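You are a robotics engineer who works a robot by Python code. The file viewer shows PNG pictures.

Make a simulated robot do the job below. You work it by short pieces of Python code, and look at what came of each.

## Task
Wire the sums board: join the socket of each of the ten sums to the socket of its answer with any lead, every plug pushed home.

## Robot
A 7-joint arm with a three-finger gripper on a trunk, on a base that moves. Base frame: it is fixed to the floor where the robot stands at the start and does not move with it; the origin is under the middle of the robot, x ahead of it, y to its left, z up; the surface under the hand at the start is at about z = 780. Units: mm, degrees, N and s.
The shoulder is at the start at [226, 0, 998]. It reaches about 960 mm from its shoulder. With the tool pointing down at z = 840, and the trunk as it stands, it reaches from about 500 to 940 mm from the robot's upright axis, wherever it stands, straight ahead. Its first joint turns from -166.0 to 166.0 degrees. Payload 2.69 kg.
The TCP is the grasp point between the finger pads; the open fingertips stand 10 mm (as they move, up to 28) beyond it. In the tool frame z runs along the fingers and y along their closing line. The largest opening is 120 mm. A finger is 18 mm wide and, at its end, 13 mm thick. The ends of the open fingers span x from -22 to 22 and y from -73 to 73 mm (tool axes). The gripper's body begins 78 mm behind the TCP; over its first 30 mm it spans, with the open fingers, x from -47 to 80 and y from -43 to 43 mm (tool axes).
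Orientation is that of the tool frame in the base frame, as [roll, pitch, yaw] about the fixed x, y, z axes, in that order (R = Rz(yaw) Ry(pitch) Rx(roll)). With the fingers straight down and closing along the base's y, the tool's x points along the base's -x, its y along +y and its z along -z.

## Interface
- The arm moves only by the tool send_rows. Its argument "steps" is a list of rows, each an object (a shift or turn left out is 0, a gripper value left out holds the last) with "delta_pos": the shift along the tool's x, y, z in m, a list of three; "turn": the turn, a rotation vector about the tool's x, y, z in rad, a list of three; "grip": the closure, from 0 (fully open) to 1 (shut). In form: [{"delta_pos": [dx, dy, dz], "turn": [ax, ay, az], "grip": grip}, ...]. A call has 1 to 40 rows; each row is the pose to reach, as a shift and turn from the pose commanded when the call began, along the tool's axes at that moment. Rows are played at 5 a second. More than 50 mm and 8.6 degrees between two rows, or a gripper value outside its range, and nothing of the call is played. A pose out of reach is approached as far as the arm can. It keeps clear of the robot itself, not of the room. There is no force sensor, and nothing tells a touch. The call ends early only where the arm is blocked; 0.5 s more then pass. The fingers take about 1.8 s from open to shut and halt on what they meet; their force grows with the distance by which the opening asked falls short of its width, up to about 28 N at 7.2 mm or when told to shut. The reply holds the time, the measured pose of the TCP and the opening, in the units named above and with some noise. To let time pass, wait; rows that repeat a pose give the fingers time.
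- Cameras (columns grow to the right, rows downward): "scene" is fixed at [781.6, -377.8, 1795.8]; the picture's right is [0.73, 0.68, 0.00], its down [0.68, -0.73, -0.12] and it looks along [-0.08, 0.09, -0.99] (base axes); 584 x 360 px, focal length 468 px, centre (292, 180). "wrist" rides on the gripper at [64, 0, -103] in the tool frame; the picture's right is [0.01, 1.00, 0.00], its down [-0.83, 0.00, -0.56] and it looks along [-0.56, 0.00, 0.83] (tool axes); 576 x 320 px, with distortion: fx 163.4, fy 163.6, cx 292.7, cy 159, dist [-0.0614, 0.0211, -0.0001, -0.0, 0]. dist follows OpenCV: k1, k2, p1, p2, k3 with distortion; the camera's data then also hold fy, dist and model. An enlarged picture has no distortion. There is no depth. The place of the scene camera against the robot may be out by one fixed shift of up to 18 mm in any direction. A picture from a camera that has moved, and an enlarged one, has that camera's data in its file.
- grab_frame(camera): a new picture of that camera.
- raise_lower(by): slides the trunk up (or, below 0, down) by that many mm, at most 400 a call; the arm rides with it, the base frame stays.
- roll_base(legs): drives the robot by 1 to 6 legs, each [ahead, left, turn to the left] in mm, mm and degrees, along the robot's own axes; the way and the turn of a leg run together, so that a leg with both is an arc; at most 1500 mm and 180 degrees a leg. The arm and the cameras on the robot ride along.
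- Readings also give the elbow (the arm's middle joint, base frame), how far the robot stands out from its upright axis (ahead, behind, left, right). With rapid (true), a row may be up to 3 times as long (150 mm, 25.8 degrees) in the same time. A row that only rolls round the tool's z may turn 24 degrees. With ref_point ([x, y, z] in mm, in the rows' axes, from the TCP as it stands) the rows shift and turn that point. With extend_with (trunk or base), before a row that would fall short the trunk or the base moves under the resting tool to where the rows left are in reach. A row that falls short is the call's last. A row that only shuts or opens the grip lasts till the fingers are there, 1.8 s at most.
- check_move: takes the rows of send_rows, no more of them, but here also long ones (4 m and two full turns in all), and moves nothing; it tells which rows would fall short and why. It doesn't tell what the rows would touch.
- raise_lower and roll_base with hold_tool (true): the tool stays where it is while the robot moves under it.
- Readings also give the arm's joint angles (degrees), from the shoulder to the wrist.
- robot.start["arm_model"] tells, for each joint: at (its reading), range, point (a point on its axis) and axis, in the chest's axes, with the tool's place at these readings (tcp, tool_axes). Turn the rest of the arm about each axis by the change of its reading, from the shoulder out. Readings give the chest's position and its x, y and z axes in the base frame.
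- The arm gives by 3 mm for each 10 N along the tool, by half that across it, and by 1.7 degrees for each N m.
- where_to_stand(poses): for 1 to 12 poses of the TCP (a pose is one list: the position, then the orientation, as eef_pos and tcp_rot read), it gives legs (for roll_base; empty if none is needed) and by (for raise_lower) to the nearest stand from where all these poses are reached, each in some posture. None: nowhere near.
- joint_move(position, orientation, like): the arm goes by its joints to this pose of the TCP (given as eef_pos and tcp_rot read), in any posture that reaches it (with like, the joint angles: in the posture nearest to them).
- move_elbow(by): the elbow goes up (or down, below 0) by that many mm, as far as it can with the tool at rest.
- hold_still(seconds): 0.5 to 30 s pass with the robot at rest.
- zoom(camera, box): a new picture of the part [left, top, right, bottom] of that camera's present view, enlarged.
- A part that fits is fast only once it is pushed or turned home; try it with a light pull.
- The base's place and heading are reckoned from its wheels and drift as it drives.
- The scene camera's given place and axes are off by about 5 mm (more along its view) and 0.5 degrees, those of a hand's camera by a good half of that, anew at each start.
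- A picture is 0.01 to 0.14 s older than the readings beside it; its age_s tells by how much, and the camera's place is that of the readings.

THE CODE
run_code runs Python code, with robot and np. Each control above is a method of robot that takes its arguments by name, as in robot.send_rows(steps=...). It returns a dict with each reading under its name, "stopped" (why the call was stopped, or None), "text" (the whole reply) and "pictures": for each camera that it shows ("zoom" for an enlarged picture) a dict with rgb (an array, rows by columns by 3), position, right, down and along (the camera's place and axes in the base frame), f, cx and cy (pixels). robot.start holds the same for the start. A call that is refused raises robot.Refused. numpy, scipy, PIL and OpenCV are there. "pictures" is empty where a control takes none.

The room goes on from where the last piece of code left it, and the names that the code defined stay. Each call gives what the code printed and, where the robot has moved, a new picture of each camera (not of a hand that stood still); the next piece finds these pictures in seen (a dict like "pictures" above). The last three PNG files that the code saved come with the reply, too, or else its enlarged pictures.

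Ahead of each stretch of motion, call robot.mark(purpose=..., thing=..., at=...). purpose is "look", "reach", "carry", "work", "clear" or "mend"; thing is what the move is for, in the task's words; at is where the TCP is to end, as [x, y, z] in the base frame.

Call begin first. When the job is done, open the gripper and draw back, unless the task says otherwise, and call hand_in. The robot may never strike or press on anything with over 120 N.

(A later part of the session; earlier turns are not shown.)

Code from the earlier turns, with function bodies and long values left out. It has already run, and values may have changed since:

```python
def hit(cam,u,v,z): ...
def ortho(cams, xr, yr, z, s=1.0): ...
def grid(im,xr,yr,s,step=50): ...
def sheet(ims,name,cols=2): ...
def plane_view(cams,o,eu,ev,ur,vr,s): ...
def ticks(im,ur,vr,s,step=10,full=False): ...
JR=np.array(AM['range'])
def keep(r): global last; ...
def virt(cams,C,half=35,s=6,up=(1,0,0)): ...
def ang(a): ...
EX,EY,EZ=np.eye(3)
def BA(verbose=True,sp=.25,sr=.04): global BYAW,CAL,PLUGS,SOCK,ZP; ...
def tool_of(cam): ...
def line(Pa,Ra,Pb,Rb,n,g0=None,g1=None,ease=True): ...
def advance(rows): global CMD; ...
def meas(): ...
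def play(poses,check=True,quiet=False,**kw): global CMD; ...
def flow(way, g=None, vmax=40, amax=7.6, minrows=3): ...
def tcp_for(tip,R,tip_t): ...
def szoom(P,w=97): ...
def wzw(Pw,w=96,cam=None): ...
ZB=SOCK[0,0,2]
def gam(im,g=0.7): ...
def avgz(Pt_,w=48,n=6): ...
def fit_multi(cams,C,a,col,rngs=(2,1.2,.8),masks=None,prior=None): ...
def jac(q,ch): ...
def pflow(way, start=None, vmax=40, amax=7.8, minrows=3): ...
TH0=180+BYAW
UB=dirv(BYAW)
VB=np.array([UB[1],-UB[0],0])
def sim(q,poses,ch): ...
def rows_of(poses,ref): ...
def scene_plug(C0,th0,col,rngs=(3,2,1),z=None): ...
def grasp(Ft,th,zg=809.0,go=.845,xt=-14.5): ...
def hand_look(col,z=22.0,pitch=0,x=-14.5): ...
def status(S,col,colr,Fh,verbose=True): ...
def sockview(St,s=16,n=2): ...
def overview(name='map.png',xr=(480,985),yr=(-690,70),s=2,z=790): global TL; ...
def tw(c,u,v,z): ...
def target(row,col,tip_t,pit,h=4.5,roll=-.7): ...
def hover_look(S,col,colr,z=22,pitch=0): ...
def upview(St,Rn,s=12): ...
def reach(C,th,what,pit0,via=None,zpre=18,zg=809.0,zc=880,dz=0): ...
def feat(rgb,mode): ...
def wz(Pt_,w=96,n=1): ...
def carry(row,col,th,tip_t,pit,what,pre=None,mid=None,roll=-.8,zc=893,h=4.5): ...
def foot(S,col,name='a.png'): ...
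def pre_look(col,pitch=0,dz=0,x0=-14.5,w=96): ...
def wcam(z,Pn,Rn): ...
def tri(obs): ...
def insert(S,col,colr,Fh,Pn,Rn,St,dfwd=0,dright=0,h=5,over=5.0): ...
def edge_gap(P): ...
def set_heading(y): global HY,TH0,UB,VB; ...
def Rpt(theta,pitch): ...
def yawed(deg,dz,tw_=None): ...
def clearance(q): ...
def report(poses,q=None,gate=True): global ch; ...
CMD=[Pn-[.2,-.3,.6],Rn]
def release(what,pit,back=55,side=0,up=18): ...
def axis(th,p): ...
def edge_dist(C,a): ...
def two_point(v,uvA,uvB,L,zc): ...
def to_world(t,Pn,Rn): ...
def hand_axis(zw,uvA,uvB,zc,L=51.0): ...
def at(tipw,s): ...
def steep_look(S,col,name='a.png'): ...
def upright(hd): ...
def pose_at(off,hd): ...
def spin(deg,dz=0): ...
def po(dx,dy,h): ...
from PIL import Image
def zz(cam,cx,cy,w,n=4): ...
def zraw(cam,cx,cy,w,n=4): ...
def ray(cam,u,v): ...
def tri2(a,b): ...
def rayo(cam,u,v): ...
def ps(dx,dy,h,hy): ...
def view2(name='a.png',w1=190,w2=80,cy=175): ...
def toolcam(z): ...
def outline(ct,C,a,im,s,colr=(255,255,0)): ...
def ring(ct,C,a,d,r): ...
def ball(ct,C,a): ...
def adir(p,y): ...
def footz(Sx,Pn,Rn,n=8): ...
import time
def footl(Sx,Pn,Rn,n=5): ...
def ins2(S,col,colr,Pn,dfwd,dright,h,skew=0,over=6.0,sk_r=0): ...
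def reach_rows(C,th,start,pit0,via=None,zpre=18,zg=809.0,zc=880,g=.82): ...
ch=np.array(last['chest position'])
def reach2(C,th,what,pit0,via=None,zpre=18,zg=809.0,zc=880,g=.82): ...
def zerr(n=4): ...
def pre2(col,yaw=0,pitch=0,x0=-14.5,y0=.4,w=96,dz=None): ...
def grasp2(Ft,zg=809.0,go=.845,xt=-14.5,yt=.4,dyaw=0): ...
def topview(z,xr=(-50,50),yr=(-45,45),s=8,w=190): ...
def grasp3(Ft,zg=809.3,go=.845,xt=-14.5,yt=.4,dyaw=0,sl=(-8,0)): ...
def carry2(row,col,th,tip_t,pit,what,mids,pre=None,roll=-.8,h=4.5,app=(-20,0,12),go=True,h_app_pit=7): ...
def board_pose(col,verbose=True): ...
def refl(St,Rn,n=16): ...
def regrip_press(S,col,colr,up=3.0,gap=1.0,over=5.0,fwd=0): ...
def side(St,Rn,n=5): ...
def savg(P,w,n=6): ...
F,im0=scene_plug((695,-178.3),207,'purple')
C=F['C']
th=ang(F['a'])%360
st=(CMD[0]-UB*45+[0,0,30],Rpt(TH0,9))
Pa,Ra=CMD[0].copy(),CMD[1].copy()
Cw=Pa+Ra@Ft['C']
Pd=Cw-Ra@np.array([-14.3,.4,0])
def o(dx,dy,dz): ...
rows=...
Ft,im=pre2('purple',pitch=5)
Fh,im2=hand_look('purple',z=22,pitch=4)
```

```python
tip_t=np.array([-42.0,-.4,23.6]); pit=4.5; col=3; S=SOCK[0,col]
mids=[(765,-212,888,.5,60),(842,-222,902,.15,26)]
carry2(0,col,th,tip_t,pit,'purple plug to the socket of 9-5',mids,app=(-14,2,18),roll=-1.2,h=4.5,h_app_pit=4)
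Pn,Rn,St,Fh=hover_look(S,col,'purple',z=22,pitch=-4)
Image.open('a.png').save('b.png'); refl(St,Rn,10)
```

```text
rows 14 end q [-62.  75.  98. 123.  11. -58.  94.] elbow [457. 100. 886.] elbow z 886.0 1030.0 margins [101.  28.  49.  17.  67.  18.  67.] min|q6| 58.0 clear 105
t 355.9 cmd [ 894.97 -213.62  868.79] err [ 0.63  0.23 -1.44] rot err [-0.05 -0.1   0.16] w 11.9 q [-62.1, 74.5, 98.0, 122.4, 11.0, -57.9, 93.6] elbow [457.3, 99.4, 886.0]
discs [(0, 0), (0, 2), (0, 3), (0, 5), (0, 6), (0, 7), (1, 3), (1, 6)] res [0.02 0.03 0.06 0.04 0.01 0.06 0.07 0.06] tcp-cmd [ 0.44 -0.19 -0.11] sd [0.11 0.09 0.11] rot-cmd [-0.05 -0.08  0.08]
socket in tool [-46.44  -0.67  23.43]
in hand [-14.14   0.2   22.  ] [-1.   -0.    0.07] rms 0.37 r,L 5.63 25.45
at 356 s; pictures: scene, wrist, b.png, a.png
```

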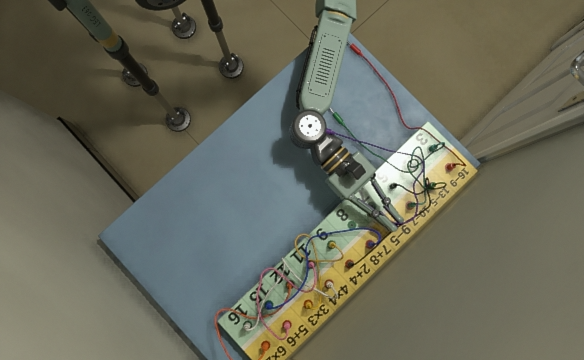

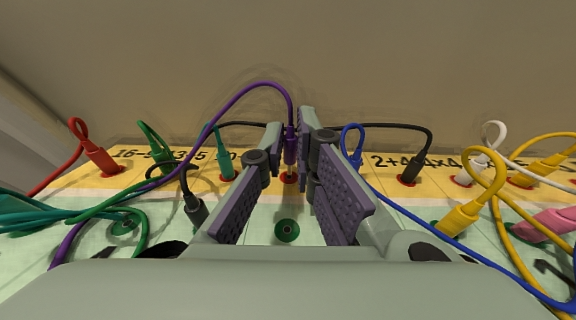

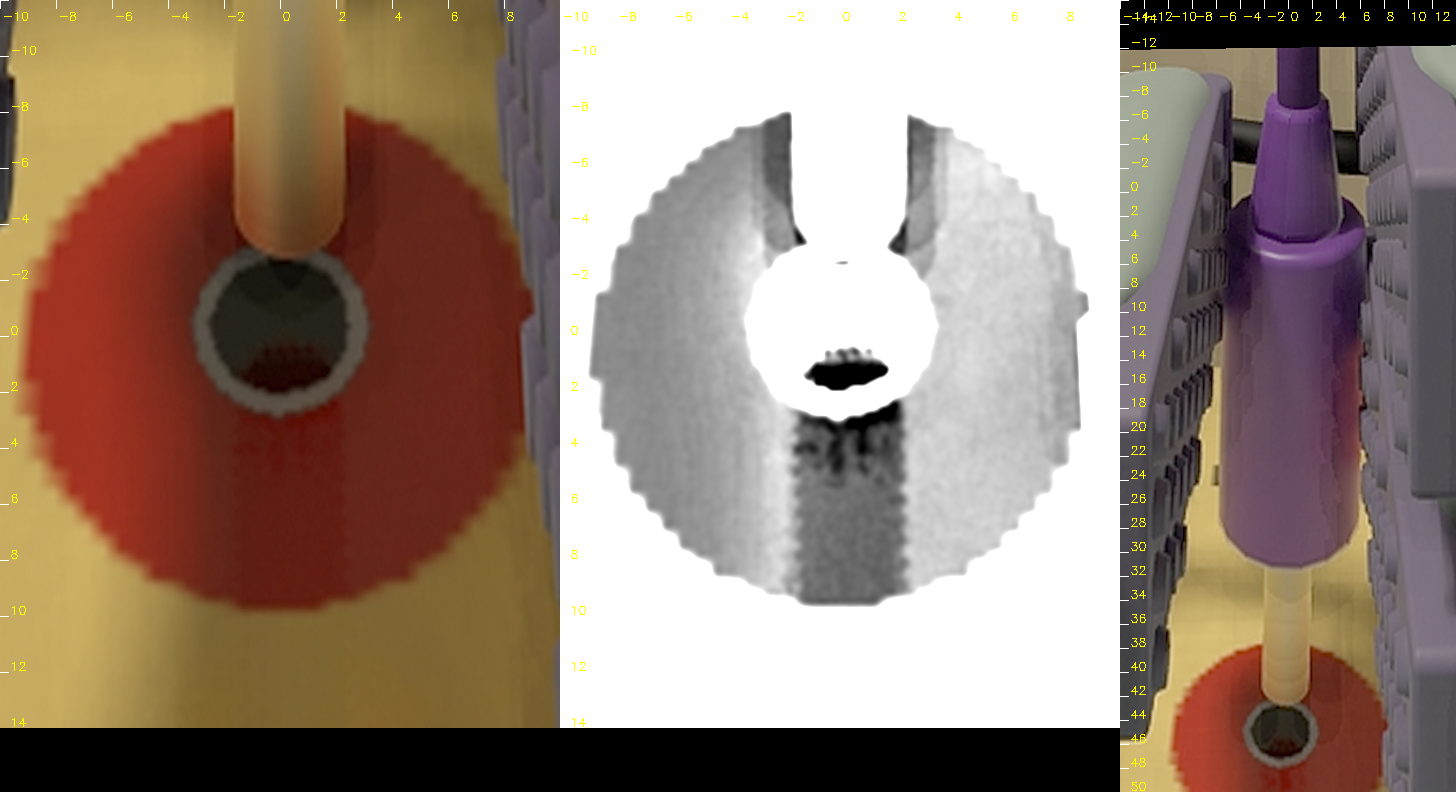

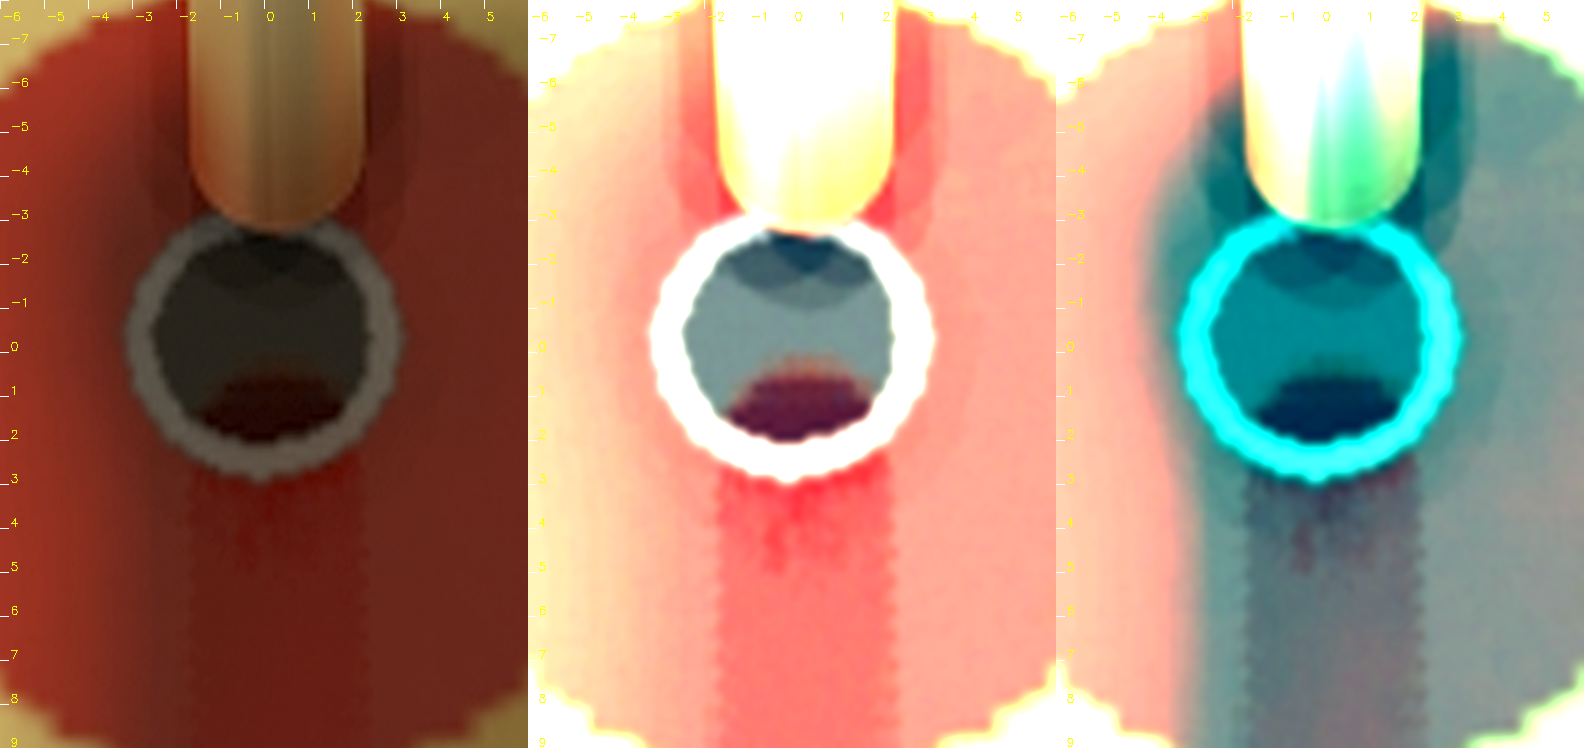

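```python
Pa,Ra=CMD[0].copy(),CMD[1].copy()
rows=line(Pa,Ra,Pa-[0,0,24],Ra,6,1,1); o=report(rows,gate=False)
rows+=line(Pa-[0,0,19],Ra,Pa-UB*50+[0,0,10],Rpt(TH0,10),5,1,1); o=report(rows,gate=False)
print([round(clearance(x[:7])) for x in o],o[:,9].round())
```

```text
rows 6 end q [-63.  72. 100. 121.  15. -57.  93.] elbow [453.  97. 871.] elbow z 871.0 886.0 margins [101.  50.  47.  25. 149.  57.  78.] min|q6| 57.0 clear 82
rows 11 end q [-66.  79.  97. 132.   1. -64.  97.] elbow [438. 119. 916.] elbow z 871.0 916.0 margins [ 98.  45.  47.  15. 149.  51.  75.] min|q6| 57.0 clear 82
[104, 100, 94, 88, 84, 82, 92, 105, 120, 131, 136] [886. 883. 879. 875. 872. 871. 879. 889. 901. 911. 916.]
at 356 s; pictures: none, as the robot has not moved
```

```python
print(ins2(S,col,'purple',Pn,-.85,-.3,3.2,skew=0))
c=savg((868,-110,835),97,3)
im=ortho([c],(790,950),(-200,-20),830,6); Image.fromarray(grid(gam(im,1.0),(790,950),(-200,-20),6,10)).save('b.png')
```

```text
entry lag 1.68 socket in tool [-38.97  -0.16  23.7 ]
press lag 5.18 socket in tool [-27.64   0.07  22.88]
pull lag -1.36 socket in tool [-27.39   0.06  22.79] t 359.2 elbow [453.8, 98.5, 873.6]
True
at 359 s; pictures: scene, wrist, a.png, b.png
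```

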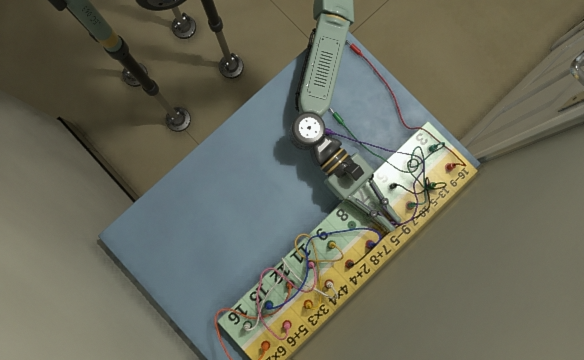

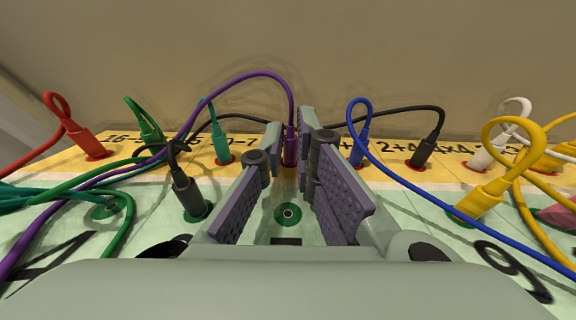

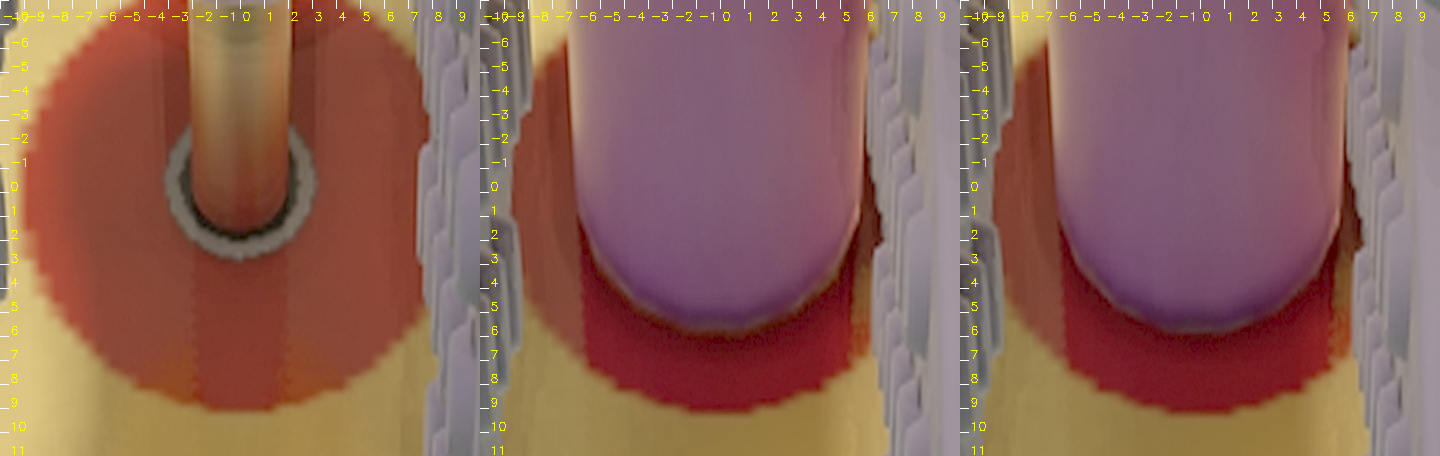

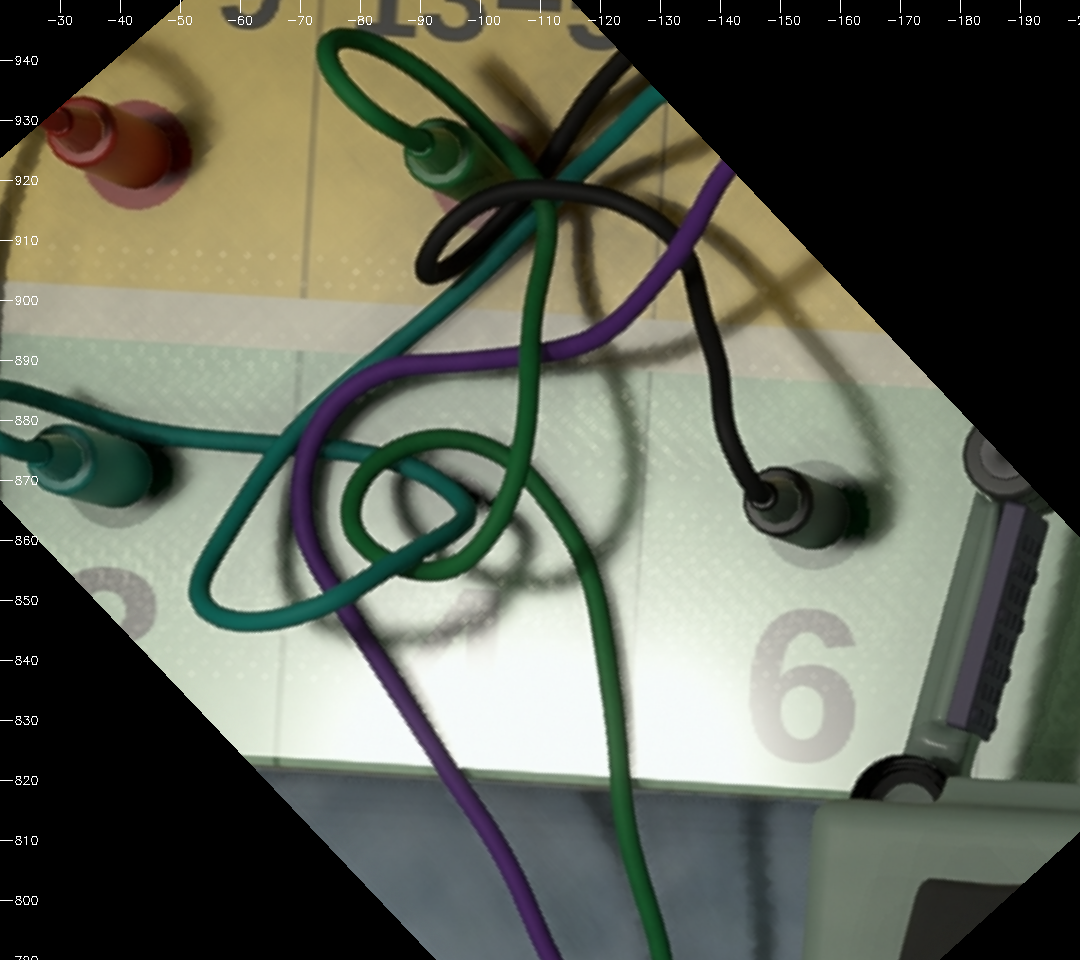

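```python
cam=robot.grab_frame(camera='wrist')['pictures']['wrist']
zs=[wzw(np.array([866,-88,832.]),130,cam) for i in range(5)]; zw=dict(zs[0]); zw['rgb']=np.mean([z['rgb'] for z in zs],0).astype(np.uint8)
Pn,Rn,obs=board_pose(3); P_,R_=tool_of(cam)
vw=virt([zw],np.array([866,-88,832.]),45,12); vs=virt([c],np.array([866,-88,832.]),45,12)
sheet([gam(vw['rgb'],.7),gam(vs['rgb'],.9)],'a.png',2); print(vw['rgb'].shape,vw['position'],vs['position'], Pn-P_)
```

```text
discs [(1, 3), (1, 5), (1, 6)] res [0.02 0.06 0.04] tcp-cmd [ 0.74 -0.22 -1.65] sd [0.15 0.13 0.16] rot-cmd [-0.11  0.09  0.04]
(1080, 1080, 3) [ 800.22 -210.4   912.67] [ 781.76 -384.45 1795.76] [1.04 1.28 1.02]
at 359 s; pictures: none, as the robot has not moved
```

View a.png

```text
The path a.png is not an absolute path, it should start with `/`. Maybe you meant /a.png?
```

```python
Image.fromarray(np.hstack([gam(vw['rgb'],.7),gam(vs['rgb'],.9)])).resize((1728,864),Image.LANCZOS).save('b.png')
```

```text
at 359 s; pictures: b.png
```

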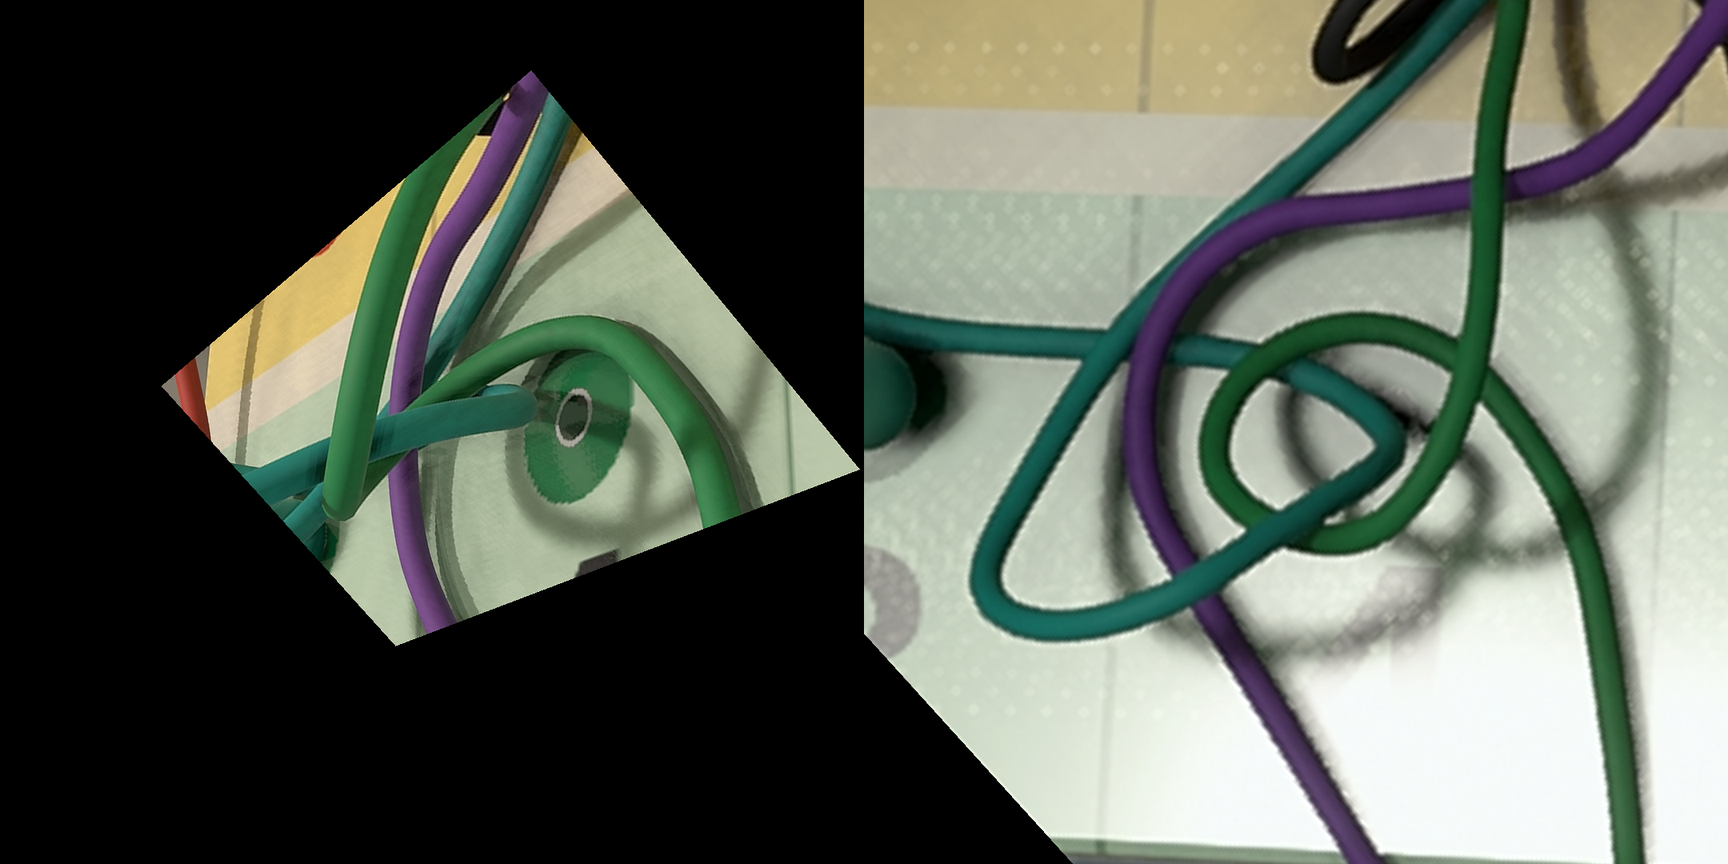

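```python
def dense(pl,n=200):
    pl=np.array(pl,float); s=np.r_[0,np.cumsum(np.linalg.norm(np.diff(pl,axis=0),axis=1))]; t=np.linspace(0,s[-1],n); return np.c_[np.interp(t,s,pl[:,0]),np.interp(t,s,pl[:,1])]
S1=SOCK[1,1]
dw=S1-hit(vw,574*1.25,417*1.25,ZB); print('wrist offset',dw)
vw2=dict(vw); vw2['position']=vw['position']+dw
def tricurve(ps,pw,name):
    W=[rayo(vw2,*(p*1.25)) for p in dense(pw)]
    for p in ps:
        r=rayo(vs,p[0]*1.25,p[1]*1.25); T=[tri2(r,w) for w in W]; i=int(np.argmin([t[1] for t in T])); X=T[i][0]-S1
        print(name,p,'fwd %.1f right %.1f h %.1f  res %.1f'%(X@UB,X@VB,X[2],T[i][1]))
tricurve([(627,150),(620,280),(605,380),(570,470),(520,530),(470,540)],[(470,130),(430,200),(390,290),(365,380),(348,470),(340,510)],'green high')
tricurve([(410,528),(365,490),(350,440),(375,380),(430,340),(500,326)],[(335,510),(370,470),(410,425),(450,385),(510,350),(580,332)],'green left')
tricurve([(570,345),(630,390),(690,470),(720,550)],[(560,334),(580,332),(635,350),(680,410),(715,480),(725,520)],'green tail')
tricurve([(525,440),(505,470),(450,505),(380,550),(300,600)],[(530,405),(490,410),(430,420),(380,438),(320,465),(250,490)],'teal')
tricurve([(500,205),(400,218),(310,290),(275,420),(300,540),(350,610)],[(520,100),(490,190),(440,255),(412,340),(403,450),(415,560),(440,620)],'purple')
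```

```text
wrist offset [1.44 2.44 0.  ]
green high (627, 150) fwd 23.7 right 13.0 h 20.8  res 6.9
green high (620, 280) fwd 12.3 right 17.4 h 27.3  res 0.1
green high (605, 380) fwd 1.6 right 17.7 h 31.8  res 0.0
green high (570, 470) fwd -7.7 right 14.9 h 33.2  res 0.0
green high (520, 530) fwd -13.9 right 9.5 h 31.5  res 0.0
green high (470, 540) fwd -15.0 right 3.3 h 28.5  res 0.0
green left (410, 528) fwd -13.8 right -4.4 h 24.7  res 0.0
green left (365, 490) fwd -9.7 right -11.0 h 19.9  res 0.0
green left (350, 440) fwd -4.3 right -14.6 h 14.9  res 0.0
green left (375, 380) fwd 2.5 right -13.8 h 9.8  res 0.1
green left (430, 340) fwd 7.1 right -9.3 h 5.8  res 0.0
green left (500, 326) fwd 9.2 right -3.0 h 1.8  res 0.0
green tail (570, 345) fwd 8.1 right 2.2 h -7.1  res 0.0
green tail (630, 390) fwd 2.9 right 11.7 h 2.2  res 0.0
green tail (690, 470) fwd -5.3 right 19.1 h 3.6  res 0.0
green tail (720, 550) fwd -13.5 right 22.4 h 1.9  res 0.0
teal (525, 440) fwd -3.4 right 3.7 h 12.5  res 0.0
teal (505, 470) fwd -7.2 right 4.4 h 21.1  res 0.0
teal (450, 505) fwd -11.4 right 0.9 h 28.4  res 0.0
teal (380, 550) fwd -15.7 right -3.9 h 34.6  res 2.3
teal (300, 600) fwd -17.2 right -11.2 h 32.2  res 10.4
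purple (500, 205) fwd 21.0 right -0.5 h 12.3  res 0.1
purple (400, 218) fwd 19.5 right -12.1 h 9.8  res 0.1
purple (310, 290) fwd 11.9 right -22.8 h 6.2  res 0.1
purple (275, 420) fwd -1.7 right -26.7 h 3.4  res 0.1
purple (300, 540) fwd -14.1 right -23.5 h 2.1  res 0.1
purple (350, 610) fwd -20.4 right -16.1 h 5.6  res 2.2
at 359 s; pictures: none, as the robot has not moved
```

```python
c=savg((690,-135,790),80,3)
im=ortho([c],(630,780),(-200,-70),790,6); Image.fromarray(grid(gam(im,.7),(630,780),(-200,-70),6,10)).save('b.png')
```

```text
at 359 s; pictures: b.png
```

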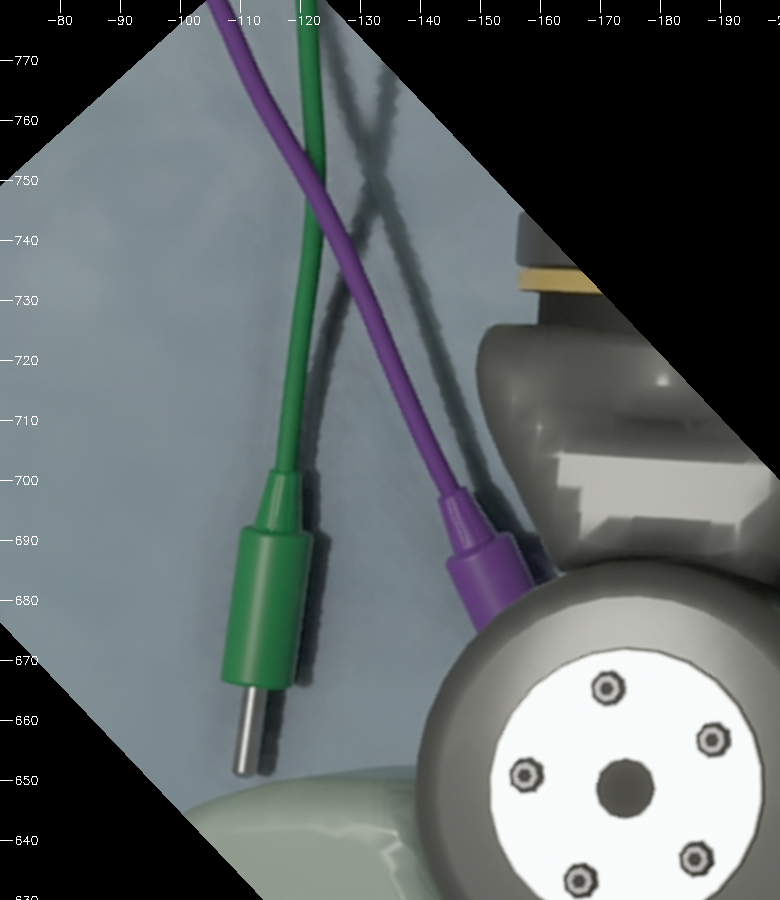

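```python
overview(xr=(520,985),yr=(-400,90),s=2.6,z=790)
F,im0=scene_plug((677,-155),204,'purple'); Image.fromarray(im0).save('a.png') if isinstance(im0,np.ndarray) else im0.save('a.png')
```

```text
scene fit [ 676.8  -154.42  787.71] 204.3 rms 0.33
at 359 s; pictures: map.png, a.png
```

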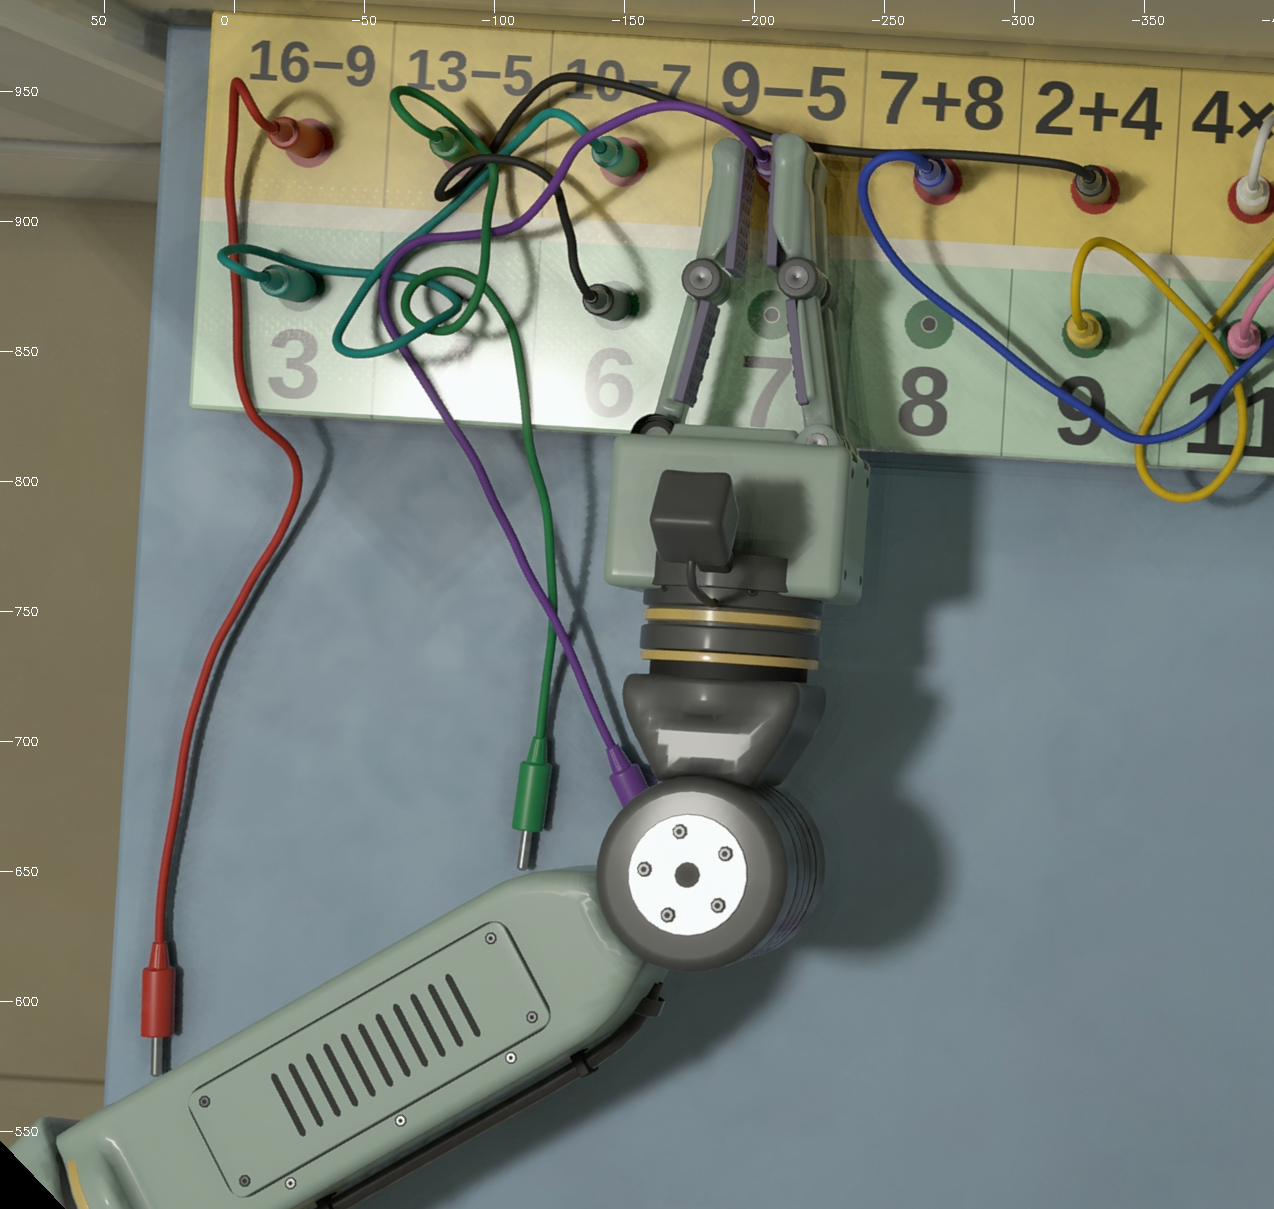

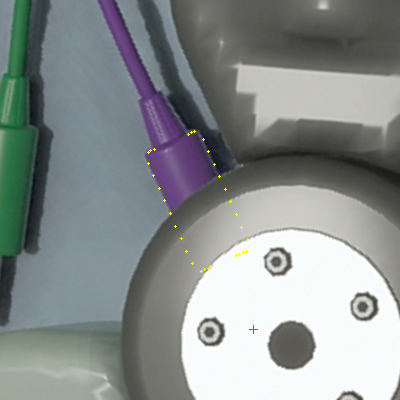

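```python
print(TH0)
release('purple plug in 9-5',4.5,back=50,up=30)
time.sleep(.5)
overview(xr=(520,985),yr=(-400,90),s=2.6,z=790)
```

```text
176.601326220897
rows 5 end q [-67.  80.  97. 133.  -1. -64.  97.] elbow [439. 120. 919.] elbow z 875.0 919.0 margins [ 97.  44.  47.  14. 150.  51.  75.] min|q6| 57.0 clear 87
t 361.1 cmd [ 844.23 -210.31  881.17] err [ 0.76 -1.75 -0.89] rot err [ 0.07 -0.36 -0.01] w 21.7 q [-66.4, 79.6, 97.0, 132.6, 0.1, -64.1, 97.3] elbow [437.5, 121.3, 916.6]
at 361 s; pictures: scene, wrist, map.png
```

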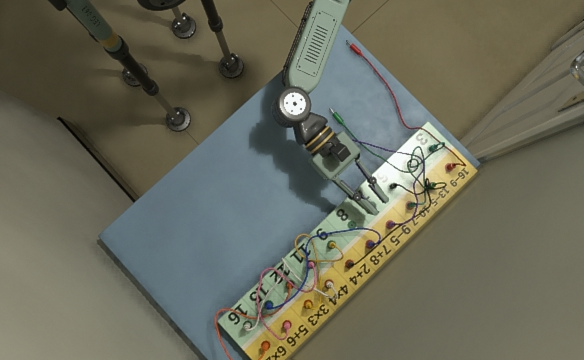

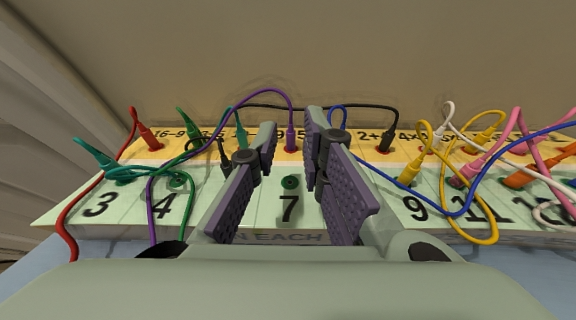

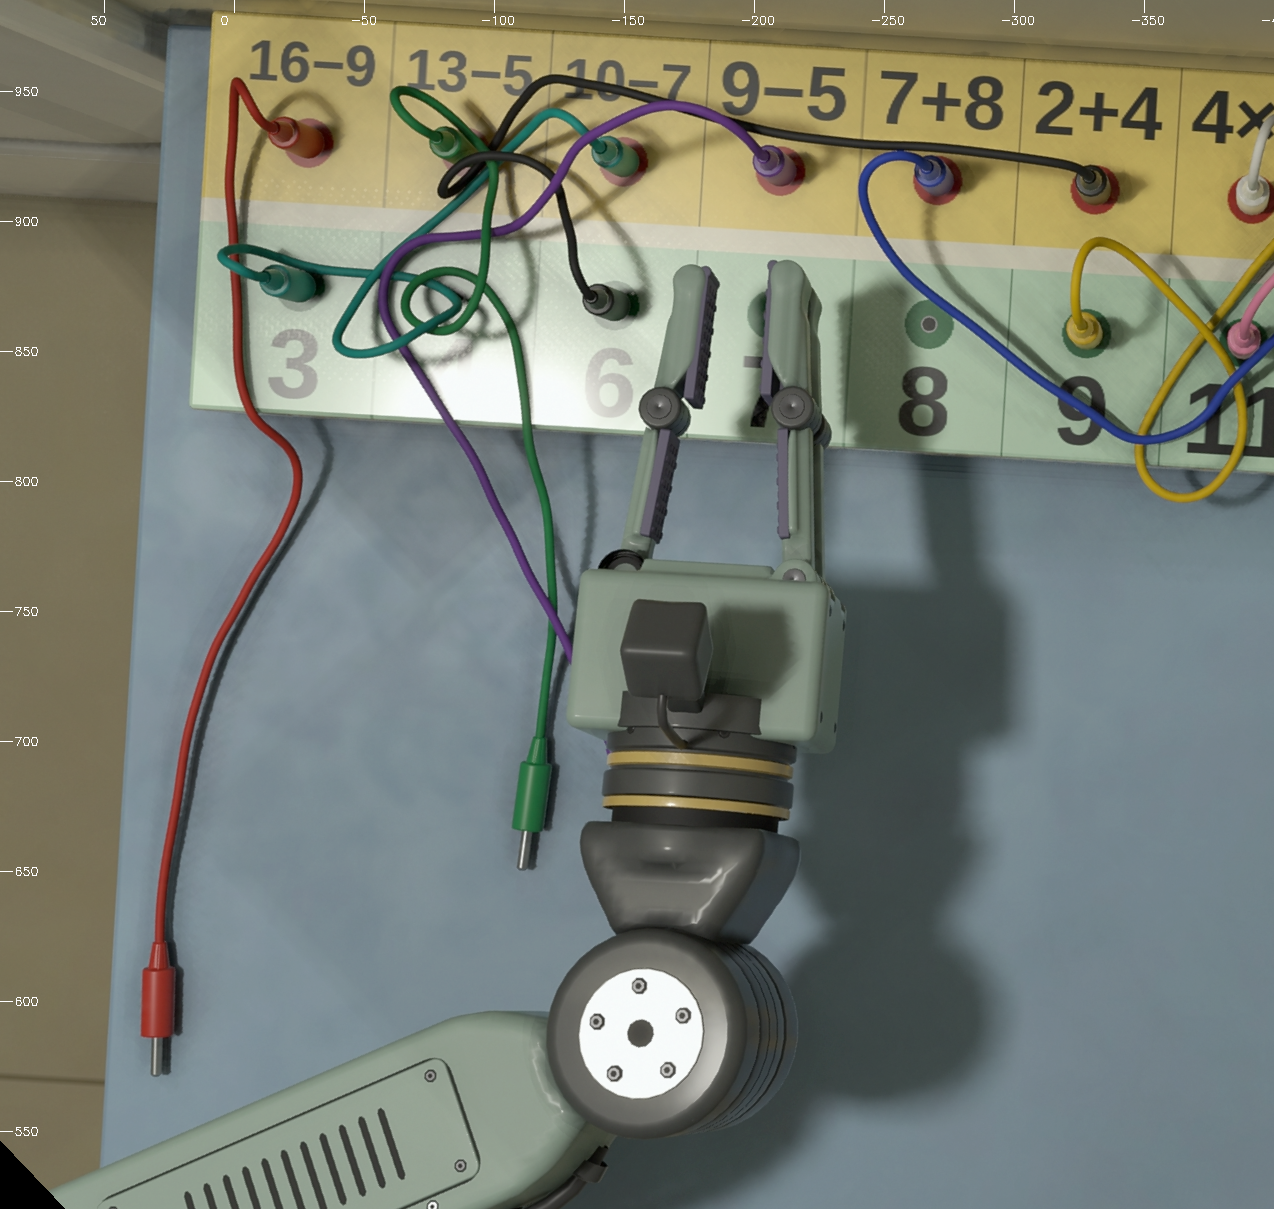

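```python
C=np.array([676.8,-154.4]); th=204.3
out=reach_rows(C,th,(CMD[0].copy(),CMD[1].copy()),10.5,None,18,809.5,885,.82)
o=report(out,gate=False)
S=SOCK[1,1]; print(S)
Pg=out[-1][0]-[0,0,18]; Rg=out[-1][1]
tip_t=np.array([-42,-.4,23.6]); pit=4.5
Pt,rv=target(1,1,tip_t,pit,h=3,roll=-1); print(Pt)
d=th-TH0
way=[(Pg+[3,0,30],th-d*.04,89,1),(np.array([730,-150,872]),TH0+d*.6,55,1),(Pt+UB*-55+[0,0,14],TH0+d*.1,pit+10,1,rv),(Pt+UB*-27,TH0,pit,1,rv)]
out2=pflow(way,(Pg,Rg,th,90,1),amax=8.2); o2=report(out2,q=o[-1,:7],gate=False)
out3=line(out2[-1][0],out2[-1][1],Pt-[0,0,24],out2[-1][1],5,1,1); o3=report(out3,q=o2[-1,:7],gate=False)
```

```text
rows 13 end q [ -65.   97.   83.  118. -100.  -93.  102.] elbow [ 447.  119. 1038.] elbow z 938.0 1058.0 margins [96. 24. 52. 12. 63. 22. 60.] min|q6| 65.0 clear 160
[868.52 -94.87 820.57]
[848.34 -93.31 867.3 ]
rows 14 end q [-91.  62.  97. 132.   2. -41. 116.] elbow [297. 127. 817.] elbow z 817.0 1047.0 margins [73. 26. 50.  7. 64. 22. 56.] min|q6| 41.0 clear 87
rows 5 end q [-87.  60.  97. 127.   5. -38. 116.] elbow [315. 116. 801.] elbow z 801.0 815.0 margins [ 74.  62.  50.  15. 159.  74.  56.] min|q6| 38.0 clear 62
at 361 s; pictures: none, as the robot has not moved
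```

```python
import io,contextlib
def qrep(poses,q):
    o=sim(q,poses,ch); return o,min(clearance(x[:7]) for x in o)
res=[]
qg=o[-1,:7]
for mx in (700,740,780):
  for my in (-200,-150,-110):
    for mz in (865,900):
      for fr in (.1,.6,1.0):
        for mp in (25,50,75):
            way=[(Pg+[3,0,30],th-d*.04,89,1),(np.array([mx,my,mz]),TH0+d*fr,mp,1),(Pt+UB*-50+[0,0,14],TH0+d*.05,pit+8,1,rv),(Pt+UB*-27,TH0,pit,1,rv)]
            o_=pflow(way,(Pg,Rg,th,90,1),amax=8.2)
            o_+=line(o_[-1][0],o_[-1][1],Pt-[0,0,24],o_[-1][1],4,1,1)
            oo=sim(qg,o_,ch); res.append((clearance(oo[-1,:7]),oo[-1,9],mx,my,mz,fr,mp,len(o_),oo[:,3].max()))
res.sort(reverse=True)
for r_ in res[:10]+res[-3:]: print(np.round(r_,1))
print(JR, last['chest position'])
```

```text
[  80.2  905.1  700.  -200.   865.     1.    25.    20.   155.2]
[  80.2  893.3  740.  -200.   865.     1.    25.    19.   148.6]
[  80.2  893.   700.  -200.   900.     1.    25.    20.   155.5]
[  80.2  887.8  700.  -200.   865.     0.6   25.    20.   155.3]
[  80.2  886.5  780.  -200.   865.     1.    25.    19.   141.7]
[  80.2  883.5  740.  -200.   900.     1.    25.    19.   148.6]
[  80.2  878.6  780.  -200.   900.     1.    25.    19.   141.9]
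[  80.2  877.8  740.  -200.   865.     0.6   25.    19.   148.5]
[  80.2  876.4  700.  -200.   900.     0.6   25.    20.   155.5]
[  80.2  872.6  780.  -200.   865.     0.6   25.    19.   141.8]
[  50.2  764.9  740.  -110.   900.     0.1   75.    19.   138.1]
[  50.   764.2  700.  -110.   865.     0.1   75.    19.   139.6]
[  49.   760.9  700.  -110.   900.     0.1   75.    19.   139.5]
[[-164.  164.]
 [ -66.  124.]
 [-147.  147.]
 [   2.  147.]
 [-164.  164.]
 [-115.  115.]
 [-172.  172.]] [165.4, -190.0, 987.5]
at 361 s; pictures: none, as the robot has not moved
```

```python
reach2(C,th,'second purple plug',10.5,zg=809.5,zc=885)
Ft,im=pre2('purple',pitch=-4.5)
sheet([im,topview(Ft['C'][2])],'a.png',2)
```

```text
rows 13 end q [ -65.   97.   83.  118. -100.  -93.  102.] elbow [ 447.  119. 1038.] elbow z 938.0 1058.0 margins [96. 24. 52. 12. 63. 22. 60.] min|q6| 65.0 clear 160
t 364.1 cmd [ 690.02 -148.43  827.5 ] err [ 0.44 -0.87 -0.62] rot err [-0.01 -0.33  0.4 ] w 21.7 q [-65.3, 97.8, 82.5, 117.7, -100.3, -92.7, 102.4] elbow [444.0, 122.6, 1039.8]
err [ 0.7  -1.47  0.27] in tool [-15.14   0.66  40.56] yaw 1.2 rms 0.31 r,L 5.84 25.08
at 364 s; pictures: scene, wrist, a.png
```

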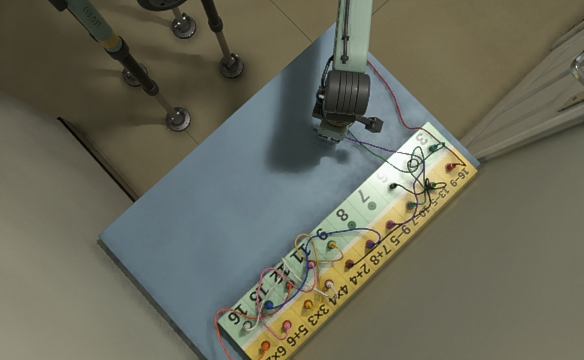

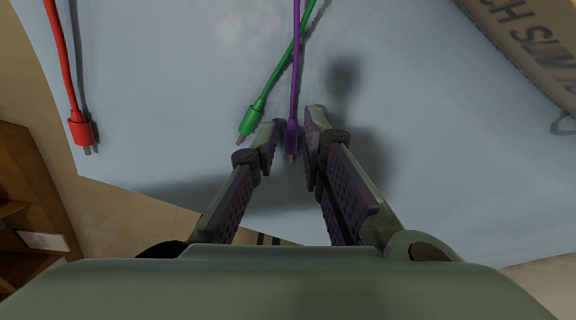

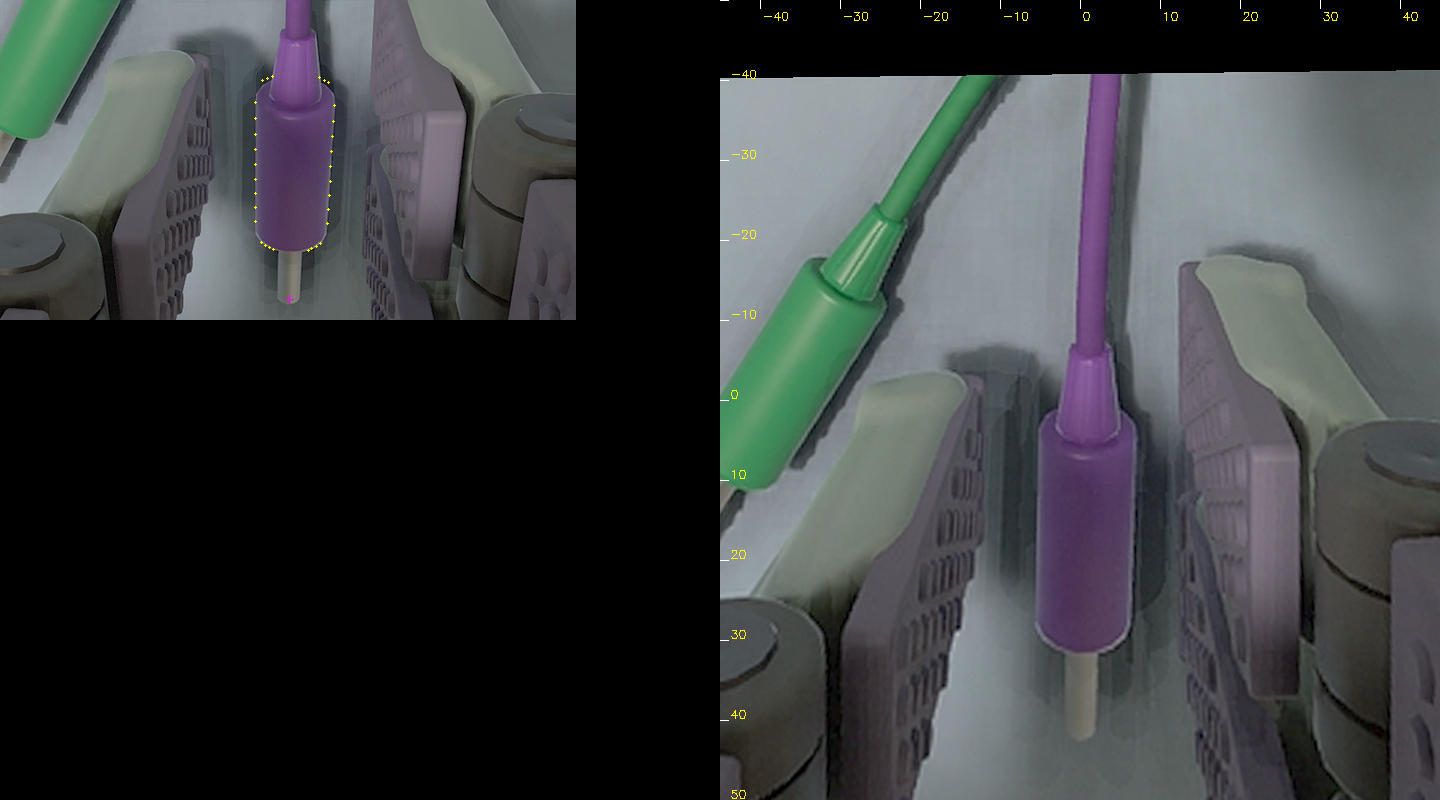

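```python
grasp2(Ft,zg=809.6,go=.845,xt=-15.5,yt=.4,dyaw=1.2)
Fh,im=hand_look('purple',z=22.0,pitch=-4.5,x=-15.5); Image.fromarray(im).save('a.png')
```

```text
t 365.8 cmd [ 690.59 -148.81  809.6 ] err [-0.88  0.07  0.73] rot err [ 0.01 -0.34  0.07] w 12.2 q [-65.1, 96.2, 84.3, 118.1, -98.0, -91.8, 103.4] elbow [448.1, 118.1, 1026.4]
in hand [-14.39   0.33  22.  ] [-1.   -0.03  0.08] rms 0.32 r,L 5.8 24.69
at 366 s; pictures: scene, wrist, a.png
```

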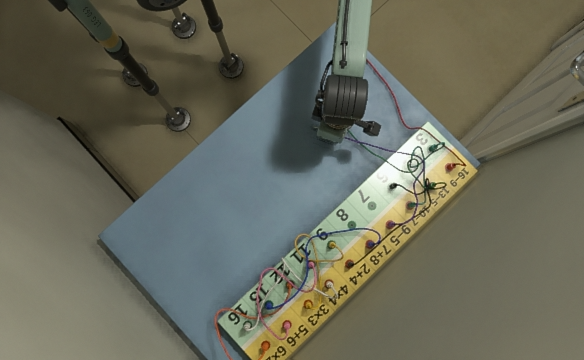

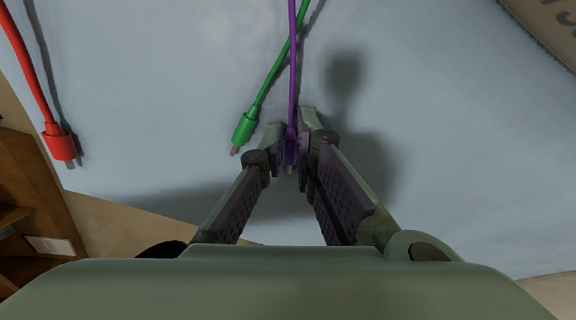

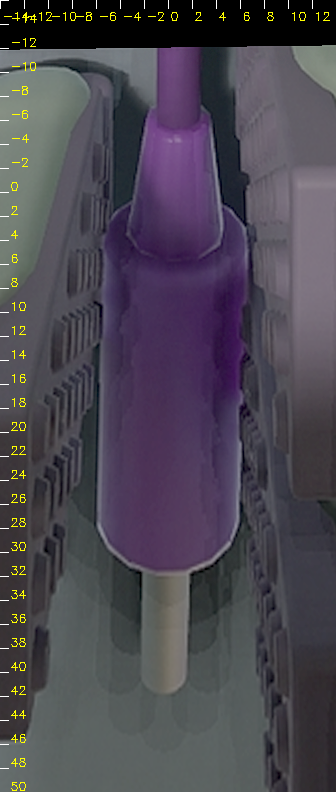

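```python
c=avgz([-17,0,22],116,6)
im=plane_view([c],[0,0,22],EY,-EX,(-10,10),(-12,46),20)
a=ticks(gam(im,.55),(-10,10),(-12,46),20,2)
cam=np.array(c['position']); print(cam)
def projx(x,z): return cam[0]+(x-cam[0])*(22-cam[2])/(z-cam[2])
for p in (0,3,4.5,6,8,10,12):
    s_,c_=np.sin(np.radians(p)),np.cos(np.radians(p)); 
    zc_=810.3-781.5-(5.9*c_+12.5*s_)
    def pt(l,r): return (-14.4-l*c_-r*s_, zc_+l*s_-r*c_)
    f={'front_up':pt(12.5,5.9),'tip_up':pt(27.5,2.0),'rear_up':pt(-12.5,5.9),'rear_low':pt(-12.5,-5.9),'conebase_up':pt(-12.5,4),'conetip_up':pt(-22.5,2.4),'conetip_low':pt(-22.5,-2.4)}
    print(p,round(zc_,1),{k:round(-projx(*v),1) for k,v in f.items()})
Image.fromarray(a).save('a.png')
```

```text
[ 56.43   2.59 -98.54]
0 22.9 {'front_up': np.float64(30.5), 'tip_up': np.float64(42.8), 'rear_up': np.float64(4.4), 'rear_low': np.float64(-1.2), 'conebase_up': np.float64(3.4), 'conetip_up': np.float64(-7.5), 'conetip_low': np.float64(-9.4)}
3 22.3 {'front_up': np.float64(30.8), 'tip_up': np.float64(42.2), 'rear_up': np.float64(5.5), 'rear_low': np.float64(-0.9), 'conebase_up': np.float64(4.3), 'conetip_up': np.float64(-6.6), 'conetip_low': np.float64(-8.8)}
4.5 21.9 {'front_up': np.float64(30.9), 'tip_up': np.float64(41.9), 'rear_up': np.float64(6.0), 'rear_low': np.float64(-0.8), 'conebase_up': np.float64(4.8), 'conetip_up': np.float64(-6.1), 'conetip_low': np.float64(-8.4)}
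6 21.6 {'front_up': np.float64(31.0), 'tip_up': np.float64(41.5), 'rear_up': np.float64(6.5), 'rear_low': np.float64(-0.6), 'conebase_up': np.float64(5.3), 'conetip_up': np.float64(-5.6), 'conetip_low': np.float64(-8.1)}
8 21.2 {'front_up': np.float64(31.1), 'tip_up': np.float64(41.0), 'rear_up': np.float64(7.3), 'rear_low': np.float64(-0.3), 'conebase_up': np.float64(5.9), 'conetip_up': np.float64(-4.9), 'conetip_low': np.float64(-7.6)}
10 20.8 {'front_up': np.float64(31.2), 'tip_up': np.float64(40.5), 'rear_up': np.float64(8.0), 'rear_low': np.float64(-0.1), 'conebase_up': np.float64(6.6), 'conetip_up': np.float64(-4.1), 'conetip_low': np.float64(-7.1)}
12 20.4 {'front_up': np.float64(31.3), 'tip_up': np.float64(40.0), 'rear_up': np.float64(8.8), 'rear_low': np.float64(0.2), 'conebase_up': np.float64(7.3), 'conetip_up': np.float64(-3.3), 'conetip_low': np.float64(-6.5)}
at 366 s; pictures: a.png
```

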